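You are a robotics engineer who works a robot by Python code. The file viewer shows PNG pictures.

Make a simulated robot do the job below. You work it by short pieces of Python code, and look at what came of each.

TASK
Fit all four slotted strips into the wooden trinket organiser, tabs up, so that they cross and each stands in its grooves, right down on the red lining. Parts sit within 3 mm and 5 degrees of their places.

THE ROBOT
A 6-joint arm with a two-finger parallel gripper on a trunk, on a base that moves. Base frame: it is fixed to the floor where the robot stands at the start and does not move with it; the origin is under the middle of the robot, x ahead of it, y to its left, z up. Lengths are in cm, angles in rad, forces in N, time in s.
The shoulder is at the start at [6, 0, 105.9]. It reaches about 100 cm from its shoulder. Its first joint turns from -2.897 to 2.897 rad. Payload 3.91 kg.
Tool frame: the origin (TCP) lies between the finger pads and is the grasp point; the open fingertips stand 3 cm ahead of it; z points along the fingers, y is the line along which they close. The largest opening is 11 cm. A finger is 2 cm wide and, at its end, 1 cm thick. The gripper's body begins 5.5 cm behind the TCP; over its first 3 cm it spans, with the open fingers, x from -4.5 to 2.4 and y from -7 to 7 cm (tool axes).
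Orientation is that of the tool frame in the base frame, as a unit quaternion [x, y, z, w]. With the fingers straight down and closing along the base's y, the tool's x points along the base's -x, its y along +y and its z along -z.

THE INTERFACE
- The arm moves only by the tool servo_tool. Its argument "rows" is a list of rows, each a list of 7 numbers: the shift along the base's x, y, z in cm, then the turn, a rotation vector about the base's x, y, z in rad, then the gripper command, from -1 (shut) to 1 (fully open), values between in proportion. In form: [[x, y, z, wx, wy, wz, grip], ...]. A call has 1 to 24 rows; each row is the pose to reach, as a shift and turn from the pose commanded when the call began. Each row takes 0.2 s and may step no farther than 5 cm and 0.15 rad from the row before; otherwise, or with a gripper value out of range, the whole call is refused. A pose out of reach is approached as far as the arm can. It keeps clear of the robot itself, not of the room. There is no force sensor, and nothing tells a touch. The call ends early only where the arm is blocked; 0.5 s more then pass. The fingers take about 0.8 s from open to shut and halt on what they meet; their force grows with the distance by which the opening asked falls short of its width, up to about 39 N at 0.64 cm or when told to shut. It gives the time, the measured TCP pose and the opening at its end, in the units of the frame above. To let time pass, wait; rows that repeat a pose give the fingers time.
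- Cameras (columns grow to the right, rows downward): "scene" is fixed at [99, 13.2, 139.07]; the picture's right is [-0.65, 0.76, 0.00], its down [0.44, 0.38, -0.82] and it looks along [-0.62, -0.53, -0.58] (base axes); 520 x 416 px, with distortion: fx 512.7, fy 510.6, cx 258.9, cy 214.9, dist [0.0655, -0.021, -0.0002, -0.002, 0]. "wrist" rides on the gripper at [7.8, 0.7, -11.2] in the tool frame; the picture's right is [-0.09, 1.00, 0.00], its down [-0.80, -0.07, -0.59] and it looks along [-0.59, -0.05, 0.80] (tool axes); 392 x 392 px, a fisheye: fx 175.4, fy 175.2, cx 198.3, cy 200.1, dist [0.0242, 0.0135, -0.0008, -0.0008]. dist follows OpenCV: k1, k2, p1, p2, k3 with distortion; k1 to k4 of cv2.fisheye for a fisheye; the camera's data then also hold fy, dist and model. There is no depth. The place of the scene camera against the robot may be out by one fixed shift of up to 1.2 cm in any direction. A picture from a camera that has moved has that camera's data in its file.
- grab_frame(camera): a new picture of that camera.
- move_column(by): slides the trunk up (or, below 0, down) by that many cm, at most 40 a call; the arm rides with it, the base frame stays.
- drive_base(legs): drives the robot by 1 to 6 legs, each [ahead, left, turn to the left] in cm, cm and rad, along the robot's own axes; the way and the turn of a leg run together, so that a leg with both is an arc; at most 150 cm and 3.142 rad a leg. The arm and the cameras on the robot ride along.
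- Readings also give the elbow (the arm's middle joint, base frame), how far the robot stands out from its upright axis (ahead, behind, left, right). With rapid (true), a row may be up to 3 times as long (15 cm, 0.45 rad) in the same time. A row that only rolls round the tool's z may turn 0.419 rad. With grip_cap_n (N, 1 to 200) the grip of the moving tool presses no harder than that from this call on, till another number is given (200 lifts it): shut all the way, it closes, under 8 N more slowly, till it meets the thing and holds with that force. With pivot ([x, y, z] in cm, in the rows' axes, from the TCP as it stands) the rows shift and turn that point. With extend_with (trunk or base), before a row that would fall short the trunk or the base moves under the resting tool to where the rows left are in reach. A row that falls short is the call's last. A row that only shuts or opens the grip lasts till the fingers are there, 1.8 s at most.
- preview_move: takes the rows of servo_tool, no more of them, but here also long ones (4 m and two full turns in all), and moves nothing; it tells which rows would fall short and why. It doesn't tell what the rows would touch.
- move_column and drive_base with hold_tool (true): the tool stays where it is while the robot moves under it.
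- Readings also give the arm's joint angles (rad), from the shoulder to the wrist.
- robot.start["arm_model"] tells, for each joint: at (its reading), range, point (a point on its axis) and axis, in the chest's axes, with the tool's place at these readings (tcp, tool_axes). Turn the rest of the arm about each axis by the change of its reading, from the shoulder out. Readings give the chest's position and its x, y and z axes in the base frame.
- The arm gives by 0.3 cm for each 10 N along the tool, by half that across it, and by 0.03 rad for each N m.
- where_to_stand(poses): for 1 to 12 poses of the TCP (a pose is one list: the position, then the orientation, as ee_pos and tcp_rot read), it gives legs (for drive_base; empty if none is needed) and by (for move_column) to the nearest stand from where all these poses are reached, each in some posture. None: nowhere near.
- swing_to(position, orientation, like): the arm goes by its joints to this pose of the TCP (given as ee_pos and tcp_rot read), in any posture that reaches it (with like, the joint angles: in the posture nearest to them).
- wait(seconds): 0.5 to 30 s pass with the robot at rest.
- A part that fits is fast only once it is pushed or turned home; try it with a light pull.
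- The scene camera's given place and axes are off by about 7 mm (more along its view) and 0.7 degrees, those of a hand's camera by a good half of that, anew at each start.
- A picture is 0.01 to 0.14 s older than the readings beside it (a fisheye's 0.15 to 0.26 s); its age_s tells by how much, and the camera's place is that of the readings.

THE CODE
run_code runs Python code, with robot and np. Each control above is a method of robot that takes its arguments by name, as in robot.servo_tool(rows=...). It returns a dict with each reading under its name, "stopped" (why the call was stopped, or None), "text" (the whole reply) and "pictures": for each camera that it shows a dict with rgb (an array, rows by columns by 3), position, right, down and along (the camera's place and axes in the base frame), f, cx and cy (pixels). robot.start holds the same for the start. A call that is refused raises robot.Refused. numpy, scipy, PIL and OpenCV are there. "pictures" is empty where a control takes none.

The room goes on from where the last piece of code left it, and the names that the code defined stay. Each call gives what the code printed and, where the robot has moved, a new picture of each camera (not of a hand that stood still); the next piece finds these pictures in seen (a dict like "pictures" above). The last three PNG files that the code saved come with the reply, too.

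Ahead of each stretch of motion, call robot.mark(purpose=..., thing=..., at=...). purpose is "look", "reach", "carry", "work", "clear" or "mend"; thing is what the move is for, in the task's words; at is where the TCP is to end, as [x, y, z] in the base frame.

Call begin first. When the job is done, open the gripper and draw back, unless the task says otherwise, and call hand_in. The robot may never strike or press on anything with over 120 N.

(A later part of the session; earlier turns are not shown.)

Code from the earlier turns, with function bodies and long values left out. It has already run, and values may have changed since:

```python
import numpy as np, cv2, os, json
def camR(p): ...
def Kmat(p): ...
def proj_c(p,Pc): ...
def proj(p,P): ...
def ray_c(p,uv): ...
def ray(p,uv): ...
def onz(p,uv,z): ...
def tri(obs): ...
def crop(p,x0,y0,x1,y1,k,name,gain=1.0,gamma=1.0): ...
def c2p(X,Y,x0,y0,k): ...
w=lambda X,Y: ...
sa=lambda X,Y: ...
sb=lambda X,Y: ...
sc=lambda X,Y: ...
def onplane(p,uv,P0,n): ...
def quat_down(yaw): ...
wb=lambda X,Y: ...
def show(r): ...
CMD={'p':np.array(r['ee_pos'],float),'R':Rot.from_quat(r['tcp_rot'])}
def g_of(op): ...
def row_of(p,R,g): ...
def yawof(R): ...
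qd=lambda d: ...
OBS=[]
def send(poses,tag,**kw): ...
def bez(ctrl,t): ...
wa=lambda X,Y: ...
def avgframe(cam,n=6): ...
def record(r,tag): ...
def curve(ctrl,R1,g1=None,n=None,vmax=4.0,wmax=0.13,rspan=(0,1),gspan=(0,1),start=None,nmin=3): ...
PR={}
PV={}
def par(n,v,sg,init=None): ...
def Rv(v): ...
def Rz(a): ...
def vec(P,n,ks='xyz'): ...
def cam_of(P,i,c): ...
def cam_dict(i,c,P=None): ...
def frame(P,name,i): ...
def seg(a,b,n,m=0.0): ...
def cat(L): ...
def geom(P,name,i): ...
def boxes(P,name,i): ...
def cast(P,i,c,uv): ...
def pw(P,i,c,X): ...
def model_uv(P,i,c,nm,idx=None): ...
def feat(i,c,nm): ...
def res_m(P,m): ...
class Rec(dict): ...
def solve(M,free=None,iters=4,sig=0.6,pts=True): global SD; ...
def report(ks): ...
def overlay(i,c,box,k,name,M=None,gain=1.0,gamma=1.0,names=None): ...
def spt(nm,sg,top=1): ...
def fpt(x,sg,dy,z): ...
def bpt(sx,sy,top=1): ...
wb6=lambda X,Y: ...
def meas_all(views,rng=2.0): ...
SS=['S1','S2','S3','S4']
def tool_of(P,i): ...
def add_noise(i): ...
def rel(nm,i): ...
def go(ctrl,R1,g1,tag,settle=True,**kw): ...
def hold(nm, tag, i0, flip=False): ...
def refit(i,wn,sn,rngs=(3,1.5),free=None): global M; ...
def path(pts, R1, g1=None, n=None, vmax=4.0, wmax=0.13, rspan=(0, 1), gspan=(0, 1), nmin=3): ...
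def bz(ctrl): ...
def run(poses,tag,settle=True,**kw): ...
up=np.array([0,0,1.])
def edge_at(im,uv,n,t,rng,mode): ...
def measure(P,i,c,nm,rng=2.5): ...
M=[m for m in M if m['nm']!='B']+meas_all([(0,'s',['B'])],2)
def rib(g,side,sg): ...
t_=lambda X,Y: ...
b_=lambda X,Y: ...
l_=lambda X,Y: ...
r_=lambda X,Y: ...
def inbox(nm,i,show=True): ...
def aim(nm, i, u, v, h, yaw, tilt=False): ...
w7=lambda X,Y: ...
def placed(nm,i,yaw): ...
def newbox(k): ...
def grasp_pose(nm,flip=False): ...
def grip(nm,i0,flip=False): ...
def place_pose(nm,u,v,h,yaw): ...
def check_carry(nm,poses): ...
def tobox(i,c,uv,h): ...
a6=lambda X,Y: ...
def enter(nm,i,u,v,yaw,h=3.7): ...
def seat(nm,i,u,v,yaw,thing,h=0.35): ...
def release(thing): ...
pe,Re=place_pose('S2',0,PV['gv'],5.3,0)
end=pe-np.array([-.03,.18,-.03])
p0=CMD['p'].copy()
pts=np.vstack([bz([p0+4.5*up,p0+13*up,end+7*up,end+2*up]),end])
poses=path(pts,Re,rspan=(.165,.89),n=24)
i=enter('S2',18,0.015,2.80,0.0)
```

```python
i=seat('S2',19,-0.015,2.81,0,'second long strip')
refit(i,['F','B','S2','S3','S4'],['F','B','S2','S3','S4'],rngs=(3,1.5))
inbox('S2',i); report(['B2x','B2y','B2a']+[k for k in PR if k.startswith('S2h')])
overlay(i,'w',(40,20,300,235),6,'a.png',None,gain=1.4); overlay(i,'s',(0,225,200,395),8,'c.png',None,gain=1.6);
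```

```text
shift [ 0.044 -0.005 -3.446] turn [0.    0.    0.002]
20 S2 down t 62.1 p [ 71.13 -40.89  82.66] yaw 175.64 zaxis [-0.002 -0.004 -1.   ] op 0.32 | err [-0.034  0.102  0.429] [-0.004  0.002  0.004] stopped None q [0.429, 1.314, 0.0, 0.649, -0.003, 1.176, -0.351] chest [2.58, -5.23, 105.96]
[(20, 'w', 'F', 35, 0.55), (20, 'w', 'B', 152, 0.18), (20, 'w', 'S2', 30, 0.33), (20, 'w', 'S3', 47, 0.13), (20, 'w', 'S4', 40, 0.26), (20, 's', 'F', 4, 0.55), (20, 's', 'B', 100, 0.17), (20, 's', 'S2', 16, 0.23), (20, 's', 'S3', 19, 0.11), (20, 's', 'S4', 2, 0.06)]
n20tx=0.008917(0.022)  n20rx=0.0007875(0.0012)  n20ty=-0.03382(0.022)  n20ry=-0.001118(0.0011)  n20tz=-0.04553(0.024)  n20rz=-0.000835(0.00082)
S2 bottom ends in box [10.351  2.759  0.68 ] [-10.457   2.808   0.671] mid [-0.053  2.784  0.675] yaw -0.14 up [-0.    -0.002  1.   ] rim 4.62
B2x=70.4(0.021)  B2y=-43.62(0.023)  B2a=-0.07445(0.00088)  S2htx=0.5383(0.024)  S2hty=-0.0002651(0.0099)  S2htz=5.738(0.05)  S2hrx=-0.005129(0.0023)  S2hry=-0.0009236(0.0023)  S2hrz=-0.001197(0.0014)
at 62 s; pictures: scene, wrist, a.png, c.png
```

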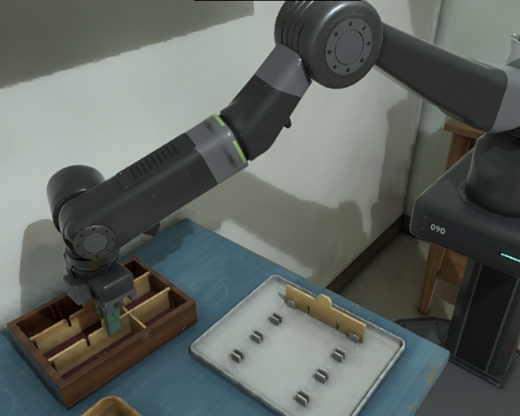

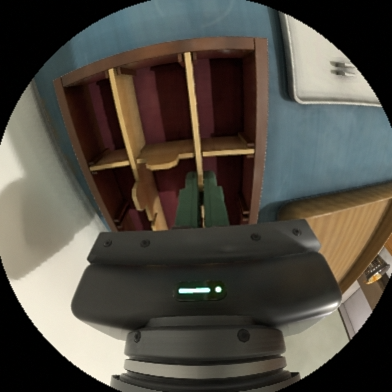

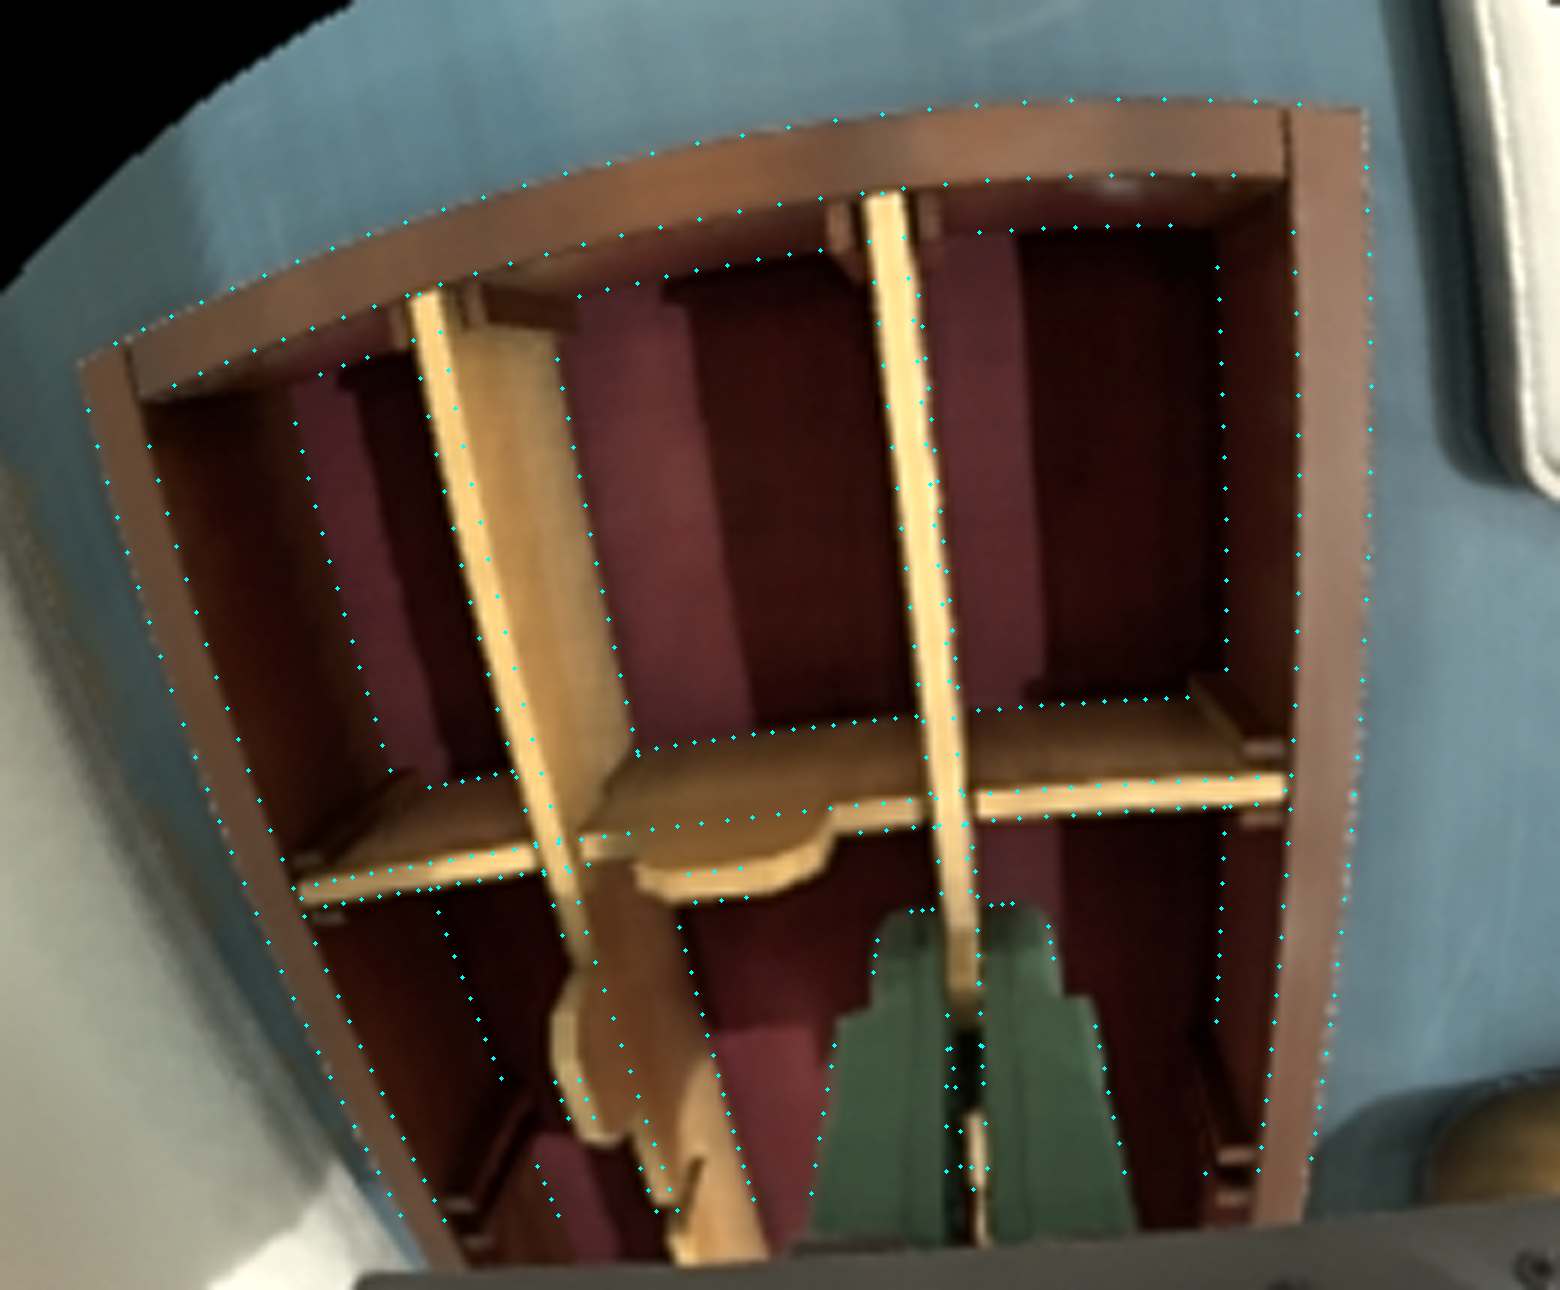

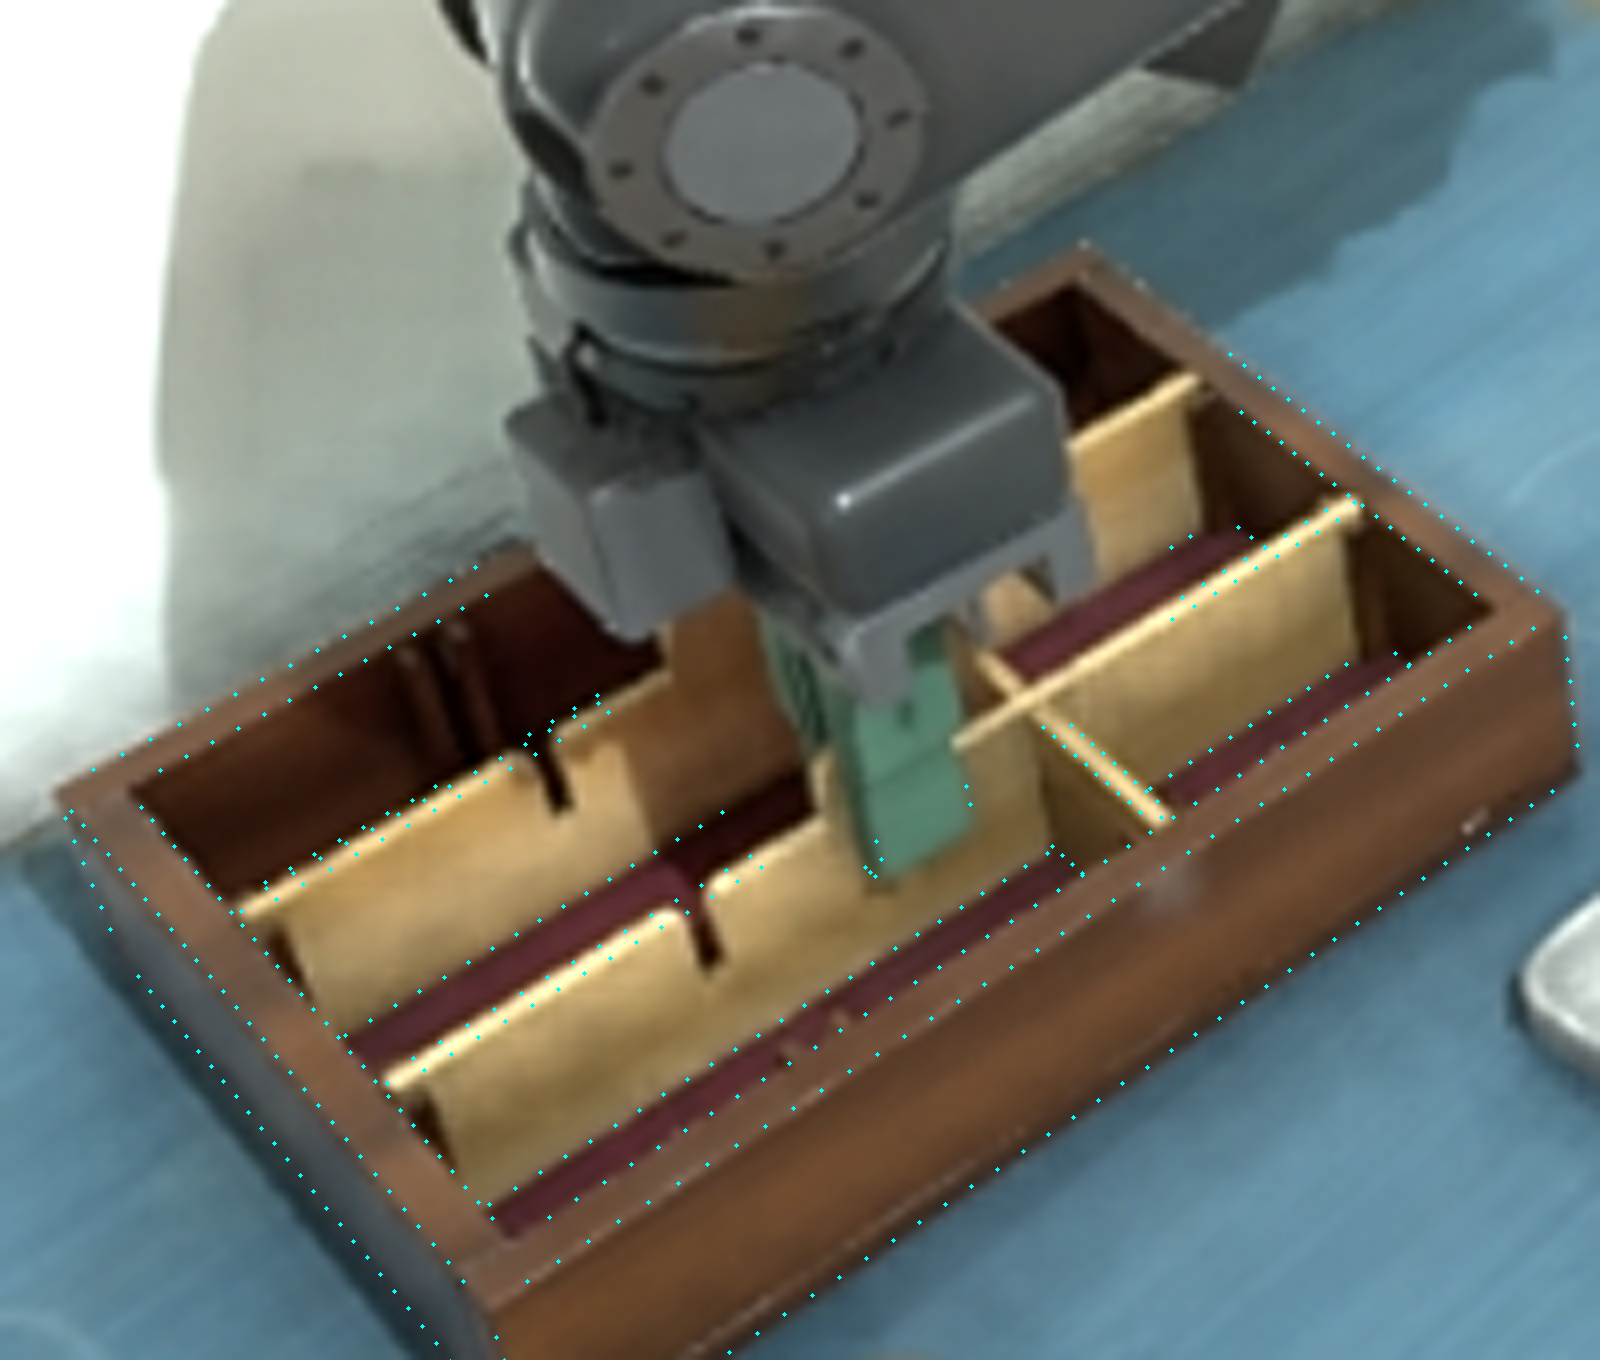

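```python
placed('S2',20,0)
gp,gy=grasp_pose('S1'); print(gp,gy)
p0=CMD['p'].copy()+[0,0,.28]
end=gp-np.array([-.08,.13,.18])
release('second long strip'); p0=CMD['p'].copy()
pts=np.vstack([bz([p0+3.5*up,p0+10*up,end+11*up,end+3*up]),end])
poses=path(pts,qd(gy),rspan=(.13,.87),n=21)
print(np.array([np.r_[p[0],yawof(p[1])] for p in poses]))
mx=max((b[1]*a[1].inv()).magnitude() for a,b in zip(poses,poses[1:])); print(mx)
pv=robot.preview_move(rows=[row_of(*x) for x in poses])['text']; print(pv)
if mx<.15 and pv.startswith('every'):
    robot.mark(purpose='reach',thing='short strip with both slots below',at=list(map(float,gp)))
    i=run(poses,'at S1')
    refit(i,['F','S1'],['F','B','S4','S3','S2','S1'],rngs=(3,1.5))
    rel('S1',i); report(['B2x','B2y','B2a']); inbox('S2',i)
    overlay(i,'w',(110,20,350,240),6,'a.png',M); overlay(i,'s',(0,245,210,416),7,'b.png',None,gain=1.8);
```

```text
[ 46.469 -18.401  82.336] 91.98087547672588
released 2.81 [71.16, -40.89, 82.63] 62.9 None
[[ 71.164 -40.992  82.799 175.414]
 [ 71.164 -40.992  83.625 175.414]
 [ 71.164 -40.992  84.933 175.414]
 [ 71.079 -40.915  86.653 175.414]
 [ 70.068 -39.993  88.201 173.941]
 [ 68.468 -38.533  89.253 167.719]
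 [ 66.576 -36.806  89.994 160.841]
 [ 64.495 -34.907  90.513 153.451]
 [ 62.286 -32.892  90.845 145.696]
 [ 60.005 -30.81   91.004 137.721]
 [ 57.699 -28.706  90.994 129.674]
 [ 55.419 -26.625  90.81  121.7  ]
 [ 53.214 -24.613  90.441 113.945]
 [ 51.141 -22.721  89.863 106.555]
 [ 49.269 -21.013  89.032  99.676]
 [ 47.713 -19.593  87.869  93.455]
 [ 46.724 -18.691  86.279  91.981]
 [ 46.549 -18.531  84.579  91.981]
 [ 46.549 -18.531  83.27   91.981]
 [ 46.549 -18.531  82.444  91.981]
 [ 46.549 -18.531  82.156  91.981]]
0.1404527300819953
every row is in reach
21 at S1 t 68.7 p [ 46.39 -18.37  82.11] yaw 91.78 zaxis [-0.004 -0.004 -1.   ] op 2.81 | err [-0.159  0.161 -0.046] [-0.004  0.004 -0.004] stopped None q [0.173, 0.866, 0.0, 1.859, -0.012, 0.419, 1.375] chest [2.59, -5.05, 105.92]
[(21, 'w', 'F', 37, 0.47), (21, 'w', 'S1', 33, 0.18), (21, 's', 'F', 18, 0.41), (21, 's', 'B', 165, 0.14), (21, 's', 'S4', 4, 0.23), (21, 's', 'S3', 29, 0.06), (21, 's', 'S2', 54, 0.07), (21, 's', 'S1', 39, 0.18)]
n21tx=0.05521(0.027)  n21rx=-1.747e-06(0.0013)  n21ty=-0.03225(0.03)  n21ry=-9.003e-05(0.0013)  n21tz=0.01601(0.061)  n21rz=0.0003512(0.0012)
tool [ 46.41  -18.3    82.063] yaw 91.84 [-0.003 -0.004 -1.   ] | S1 [ 46.457 -18.401  76.451] yaw 91.97 [0.001 0.    1.   ] | d [ 0.047 -0.101 -5.612]
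B2x=70.4(0.021)  B2y=-43.62(0.022)  B2a=-0.07444(0.00086)
S2 bottom ends in box [10.353  2.796  0.693] [-10.459   2.786   0.69 ] mid [-0.053  2.791  0.691] yaw 0.03 up [-0.    -0.017  1.   ] rim 4.61
at 69 s; pictures: scene, wrist, a.png, b.png
```

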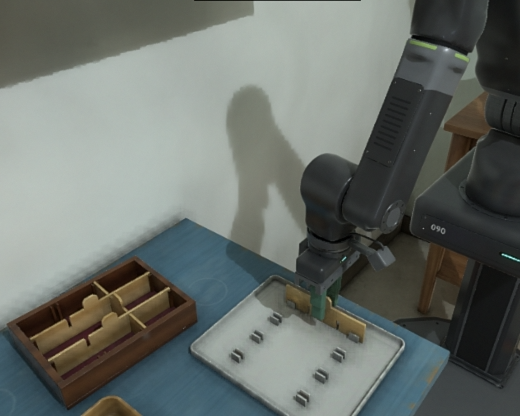

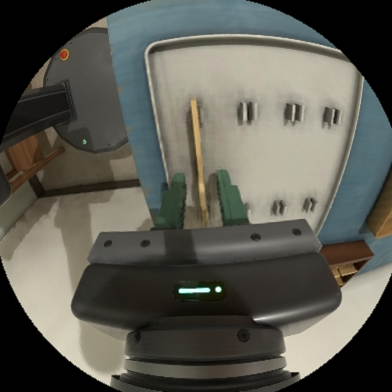

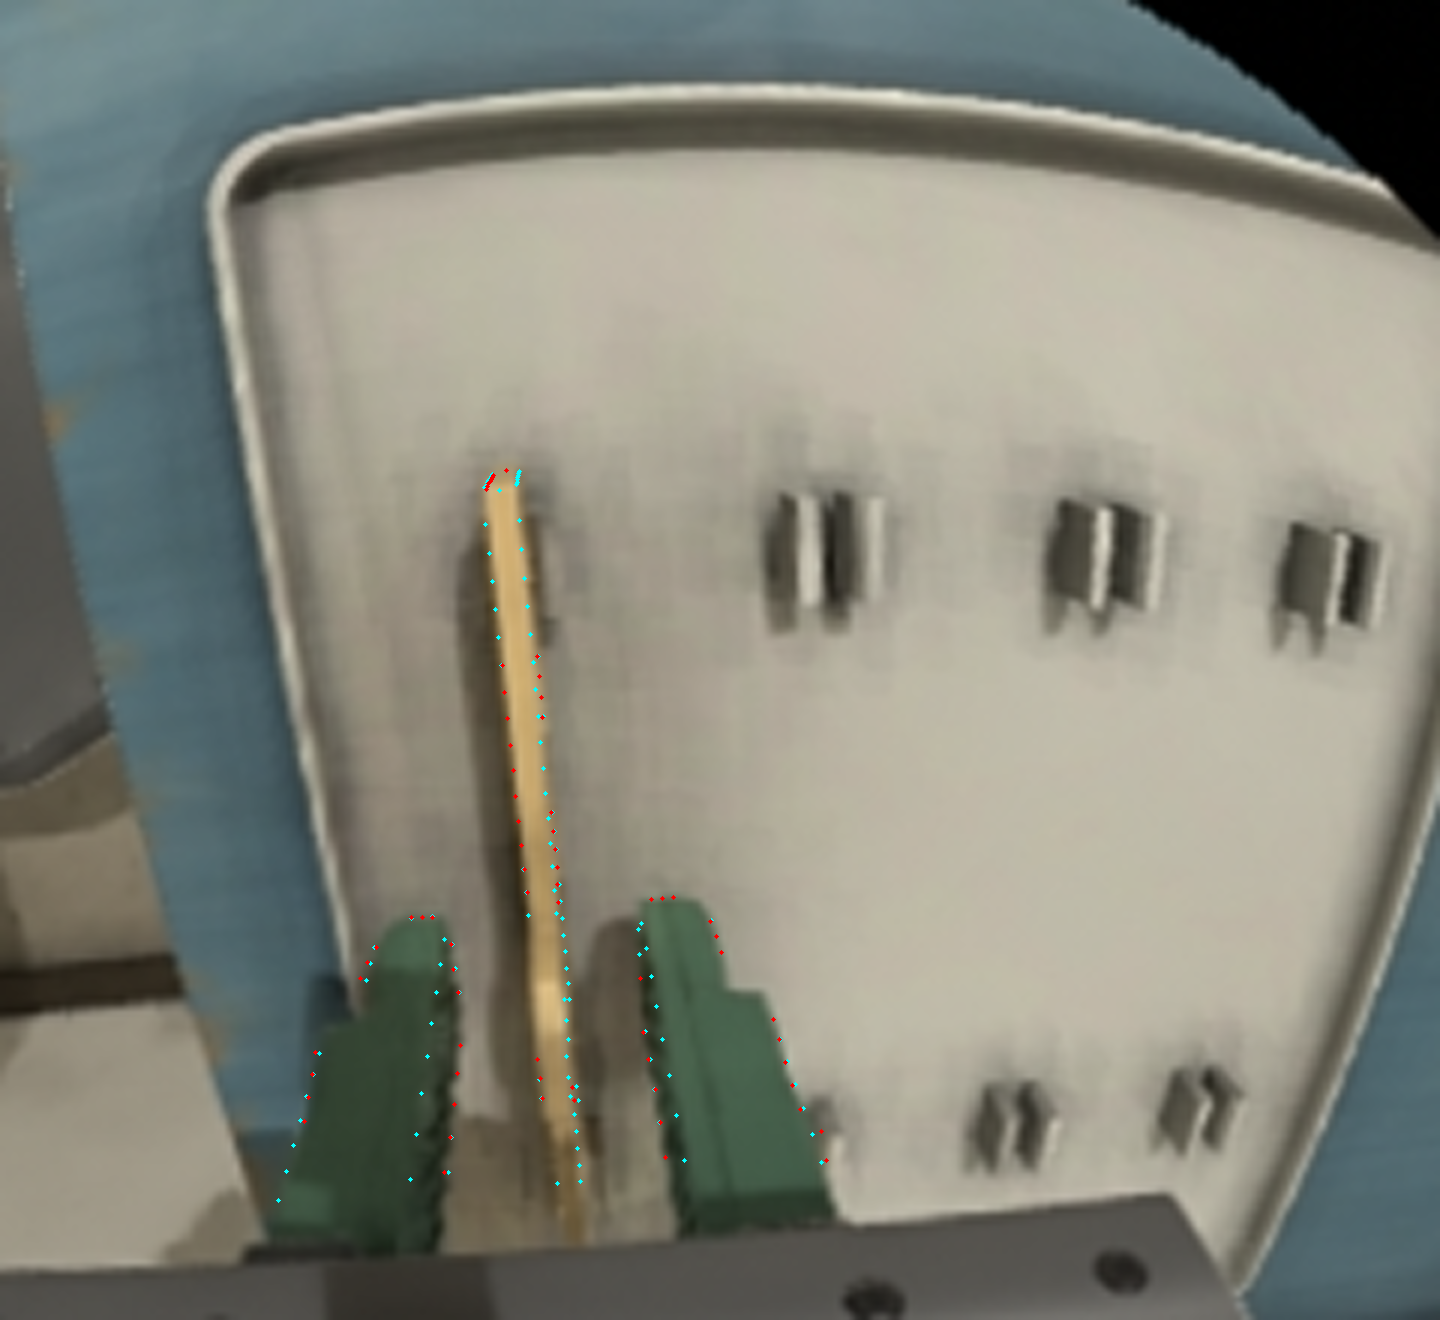

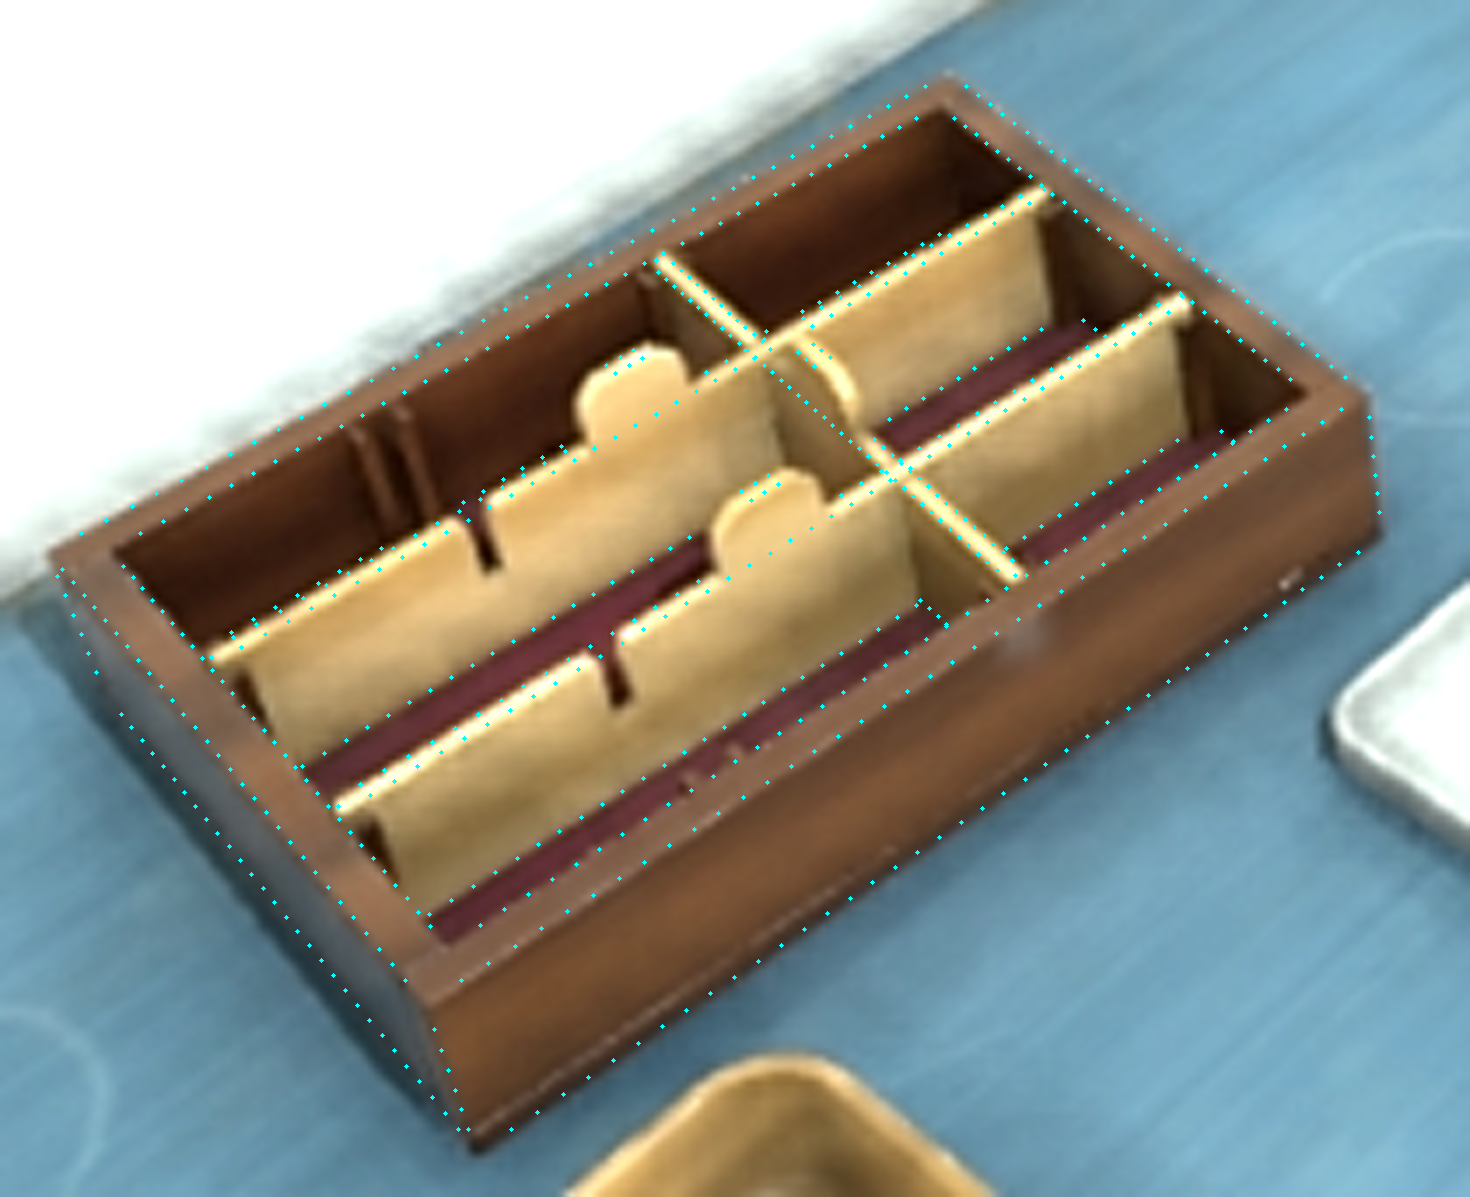

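```python
i=grip('S1',21)
refit(i,['F','S1'],['F','S1'],rngs=(2.5,1.5))
report([k for k in PR if k.startswith('S1h')]+['g2']); rel('S1',i)
overlay(i,'w',(110,20,350,240),6,'a.png',M);
pe,Re=place_pose('S1',PV['g2']-.02,0,5.3,90); print(pe,yawof(Re))
end=pe-np.array([-.03,.12,0.]); p0=CMD['p'].copy()
pts=np.vstack([bz([p0+3*up,p0+11*up,end+6.5*up,end+1.5*up]),end])
poses=path(pts,Re,rspan=(.12,.85),n=20)
check_carry('S1',poses)
print(robot.preview_move(rows=[row_of(*x) for x in poses])['text'])
```

```text
lateral [ 0.052  0.002 -0.   ] dyaw 0.0022951548304348535
22 grip S1 t 70.4 p [ 46.48 -18.37  82.18] yaw 91.94 zaxis [-0.001  0.001 -1.   ] op 0.3 | err [-0.12   0.159  0.024] [ 0.001  0.001 -0.001] stopped None q [0.176, 0.864, 0.0, 1.854, -0.002, 0.424, 1.363] chest [2.59, -5.05, 105.92]
[(22, 'w', 'F', 29, 0.53), (22, 'w', 'S1', 39, 0.18), (22, 's', 'F', 12, 0.5), (22, 's', 'S1', 50, 0.17)]
n22tx=-0.006544(0.055)  n22rx=-6.278e-05(0.0013)  n22ty=0.028(0.039)  n22ry=-9.804e-05(0.0013)  n22tz=-0.005538(0.061)  n22rz=-6.302e-05(0.0013)
S1htx=-0.1013(0.032)  S1hty=-0.02032(0.016)  S1htz=5.701(0.086)  S1hrx=0.0008509(0.0031)  S1hry=0.003723(0.0062)  S1hrz=-0.0006134(0.0027)  g2=4.593(0.031)
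tool [ 46.45  -18.324  82.163] yaw 91.90 [-0.001  0.001 -1.   ] | S1 [ 46.425 -18.423  76.462] yaw 91.94 [ 0.002 -0.004  1.   ] | d [-0.025 -0.099 -5.701]
[ 74.99  -43.859  87.189] 85.73664870591034
[ 46.6  -18.53  82.49] yaw 92.0 [ 46.3 -11.2  76.8] [ 46.8 -26.   76.8]
[ 46.6  -18.53  83.44] yaw 92.0 [ 46.3 -11.2  77.7] [ 46.8 -26.   77.7]
[ 46.6  -18.53  84.94] yaw 92.0 [ 46.3 -11.2  79.2] [ 46.8 -26.   79.2]
[ 47.04 -18.92  86.79] yaw 92.0 [ 46.8 -11.6  81.1] [ 47.3 -26.4  81.1]
[ 48.4  -20.14  88.31] yaw 91.7 [ 48.2 -12.8  82.6] [ 48.6 -27.6  82.6]
[ 50.25 -21.8   89.44] yaw 91.2 [ 50.1 -14.5  83.7] [ 50.4 -29.3  83.7]
[ 52.41 -23.73  90.29] yaw 90.6 [ 52.3 -16.4  84.6] [ 52.5 -31.2  84.6]
[ 54.76 -25.83  90.93] yaw 90.0 [ 54.7 -18.5  85.2] [ 54.7 -33.3  85.2]
[ 57.23 -28.05  91.4 ] yaw 89.4 [ 57.3 -20.7  85.7] [ 57.1 -35.6  85.7]
[ 59.78 -30.33  91.71] yaw 88.7 [ 59.9 -23.   86. ] [ 59.6 -37.8  86. ]
[ 62.33 -32.61  91.88] yaw 88.1 [ 62.5 -25.3  86.2] [ 62.1 -40.1  86.2]
[ 64.83 -34.85  91.91] yaw 87.5 [ 65.1 -27.5  86.2] [ 64.5 -42.4  86.2]
[ 67.22 -37.    91.81] yaw 86.9 [ 67.6 -29.7  86.1] [ 66.8 -44.5  86.1]
[ 69.46 -39.    91.56] yaw 86.3 [ 69.9 -31.7  85.9] [ 69.  -46.5  85.9]
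[ 71.48 -40.81  91.17] yaw 85.8 [ 72.  -33.5  85.5] [ 70.9 -48.3  85.5]
[ 73.21 -42.36  90.59] yaw 85.7 [ 73.7 -35.1  84.9] [ 72.6 -49.8  84.9]
[ 74.54 -43.55  89.74] yaw 85.7 [ 75.1 -36.3  84. ] [ 74. -51.  84.]
[ 75.02 -43.98  88.47] yaw 85.7 [ 75.5 -36.7  82.8] [ 74.4 -51.5  82.8]
[ 75.02 -43.98  87.52] yaw 85.7 [ 75.5 -36.7  81.8] [ 74.4 -51.5  81.8]
[ 75.02 -43.98  87.19] yaw 85.7 [ 75.5 -36.7  81.5] [ 74.4 -51.5  81.5]
every row is in reach
at 70 s; pictures: scene, wrist, a.png
```

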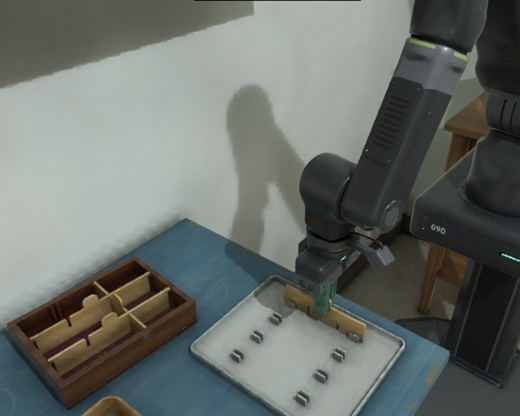

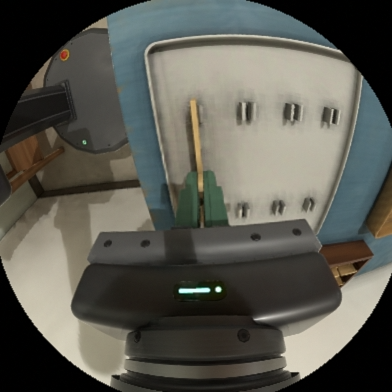

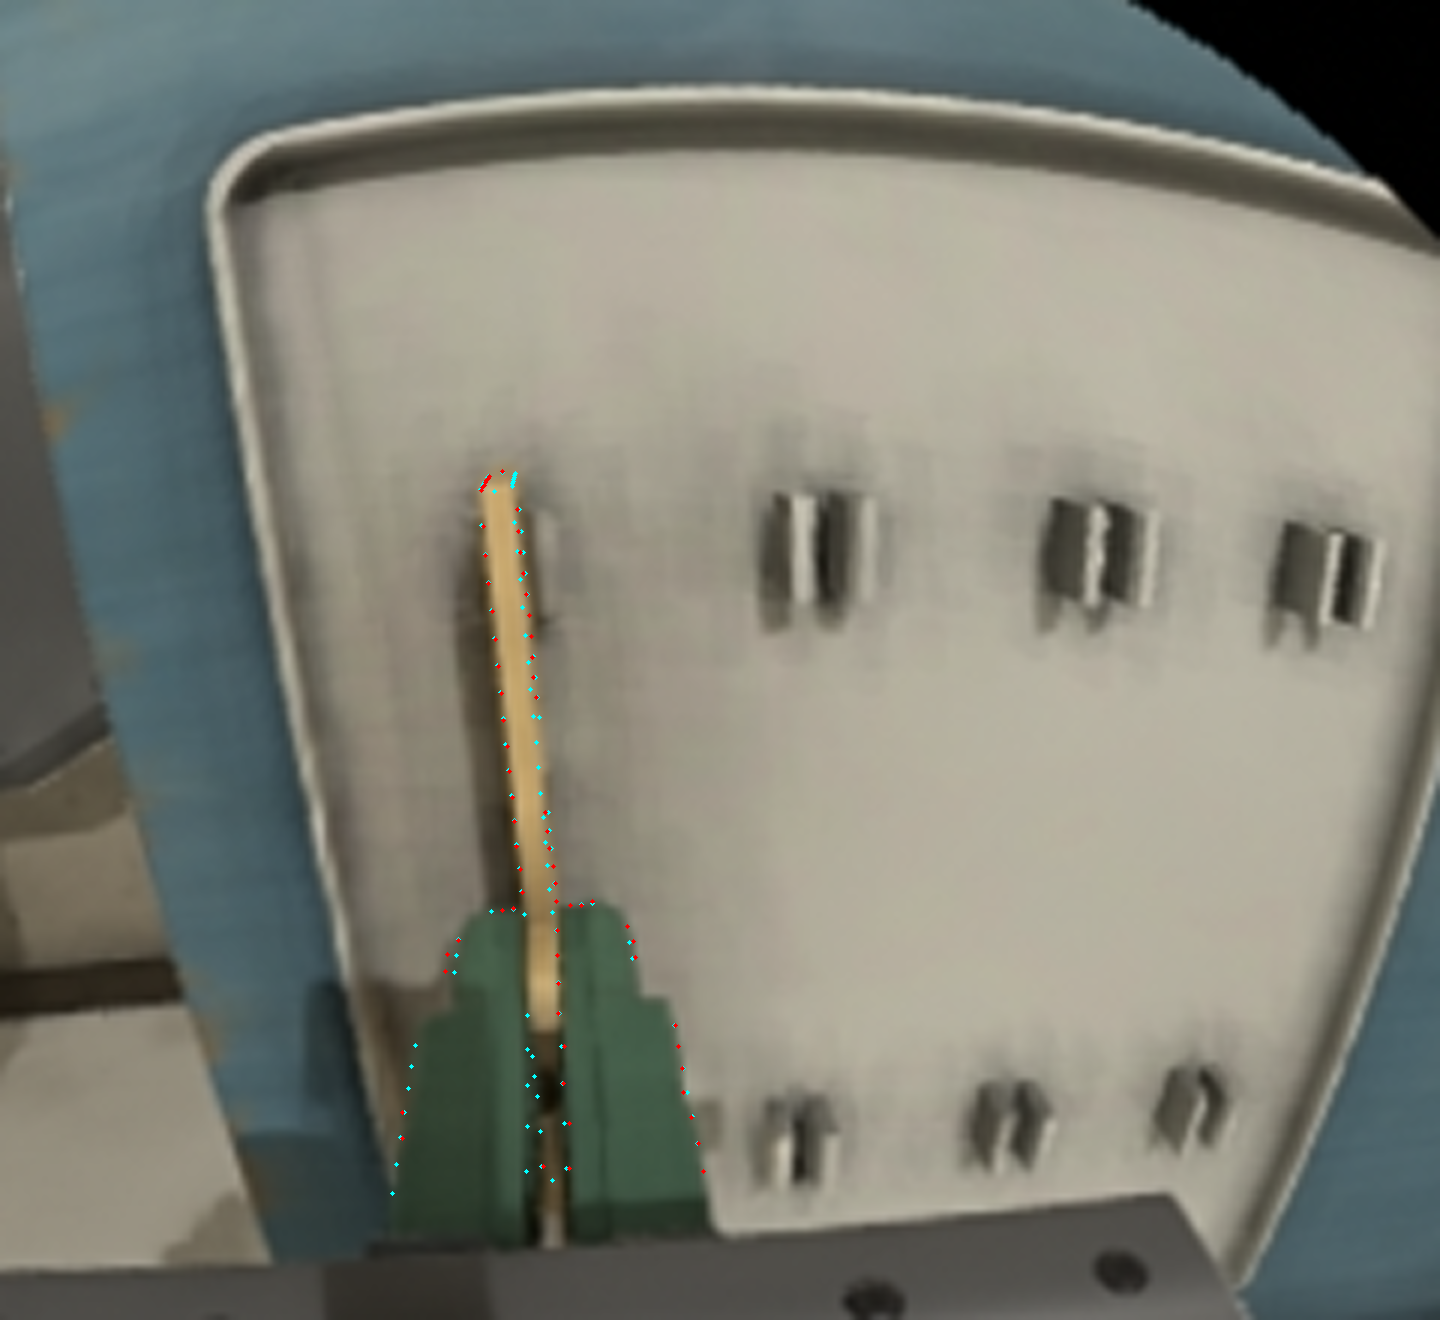

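```python
robot.mark(purpose='carry',thing='short strip with both slots below',at=[75.0,-43.9,82.55])
i=run(poses,'S1 above rim')
ALL=['F','B','S1','S2','S3','S4']
refit(i,ALL,ALL,rngs=(3,2,1.5))
for n_ in SS: inbox(n_,i)
report(['g2','B2x','B2y','B2a']+[k for k in PR if k.startswith('S1h')])
overlay(i,'w',(60,70,290,235),7,'a.png',M,gain=1.4); overlay(i,'s',(0,225,200,395),8,'c.png',M,gain=1.6); crop(OBS[i]['w'],160,80,235,190,12,'b.png',gain=1.5);
```

```text
23 S1 above rim t 75.8 p [ 75.05 -43.87  87.12] yaw 85.87 zaxis [-0.006 -0.003 -1.   ] op 0.3 | err [ 0.03   0.109 -0.069] [-0.003  0.006  0.002] stopped None q [0.443, 1.41, 0.0, 0.297, -0.003, 1.436, 1.201] chest [2.67, -5.12, 105.74]
[(23, 'w', 'F', 34, 0.46), (23, 'w', 'B', 245, 0.2), (23, 'w', 'S1', 26, 0.14), (23, 'w', 'S2', 58, 0.12), (23, 'w', 'S3', 39, 0.2), (23, 'w', 'S4', 33, 0.53), (23, 's', 'F', 15, 0.74), (23, 's', 'B', 126, 0.17), (23, 's', 'S1', 8, 0.19), (23, 's', 'S2', 51, 0.06), (23, 's', 'S3', 25, 0.1), (23, 's', 'S4', 4, 0.19)]
n23tx=0.009838(0.025)  n23rx=-0.001144(0.0011)  n23ty=-0.06236(0.023)  n23ry=0.0008658(0.0011)  n23tz=0.08027(0.023)  n23rz=1.82e-05(0.00076)
S1 bottom ends in box [4.525 7.388 5.249] [ 4.564 -7.43   5.265] mid [ 4.544 -0.021  5.257] yaw 90.15 up [0.007 0.001 1.   ] rim 4.61
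S2 bottom ends in box [10.351  2.818  0.708] [-10.457   2.8     0.699] mid [-0.053  2.809  0.703] yaw 0.05 up [-0.    -0.018  1.   ] rim 4.61
S3 bottom ends in box [-10.434  -2.807   0.718] [10.373 -2.786  0.755] mid [-0.03  -2.796  0.737] yaw -179.94 up [-0.002 -0.019  1.   ] rim 4.61
S4 bottom ends in box [-2.607  7.4    0.753] [-2.582 -7.418  0.669] mid [-2.595 -0.009  0.711] yaw 90.10 up [ 0.006 -0.006  1.   ] rim 4.61
g2=4.592(0.031)  B2x=70.4(0.02)  B2y=-43.61(0.022)  B2a=-0.07433(0.00083)  S1htx=-0.1101(0.03)  S1hty=-0.01582(0.013)  S1htz=5.709(0.081)  S1hrx=0.0004443(0.0028)  S1hry=0.002508(0.0061)  S1hrz=-0.001628(0.0021)
at 76 s; pictures: scene, wrist, a.png, c.png, b.png
```

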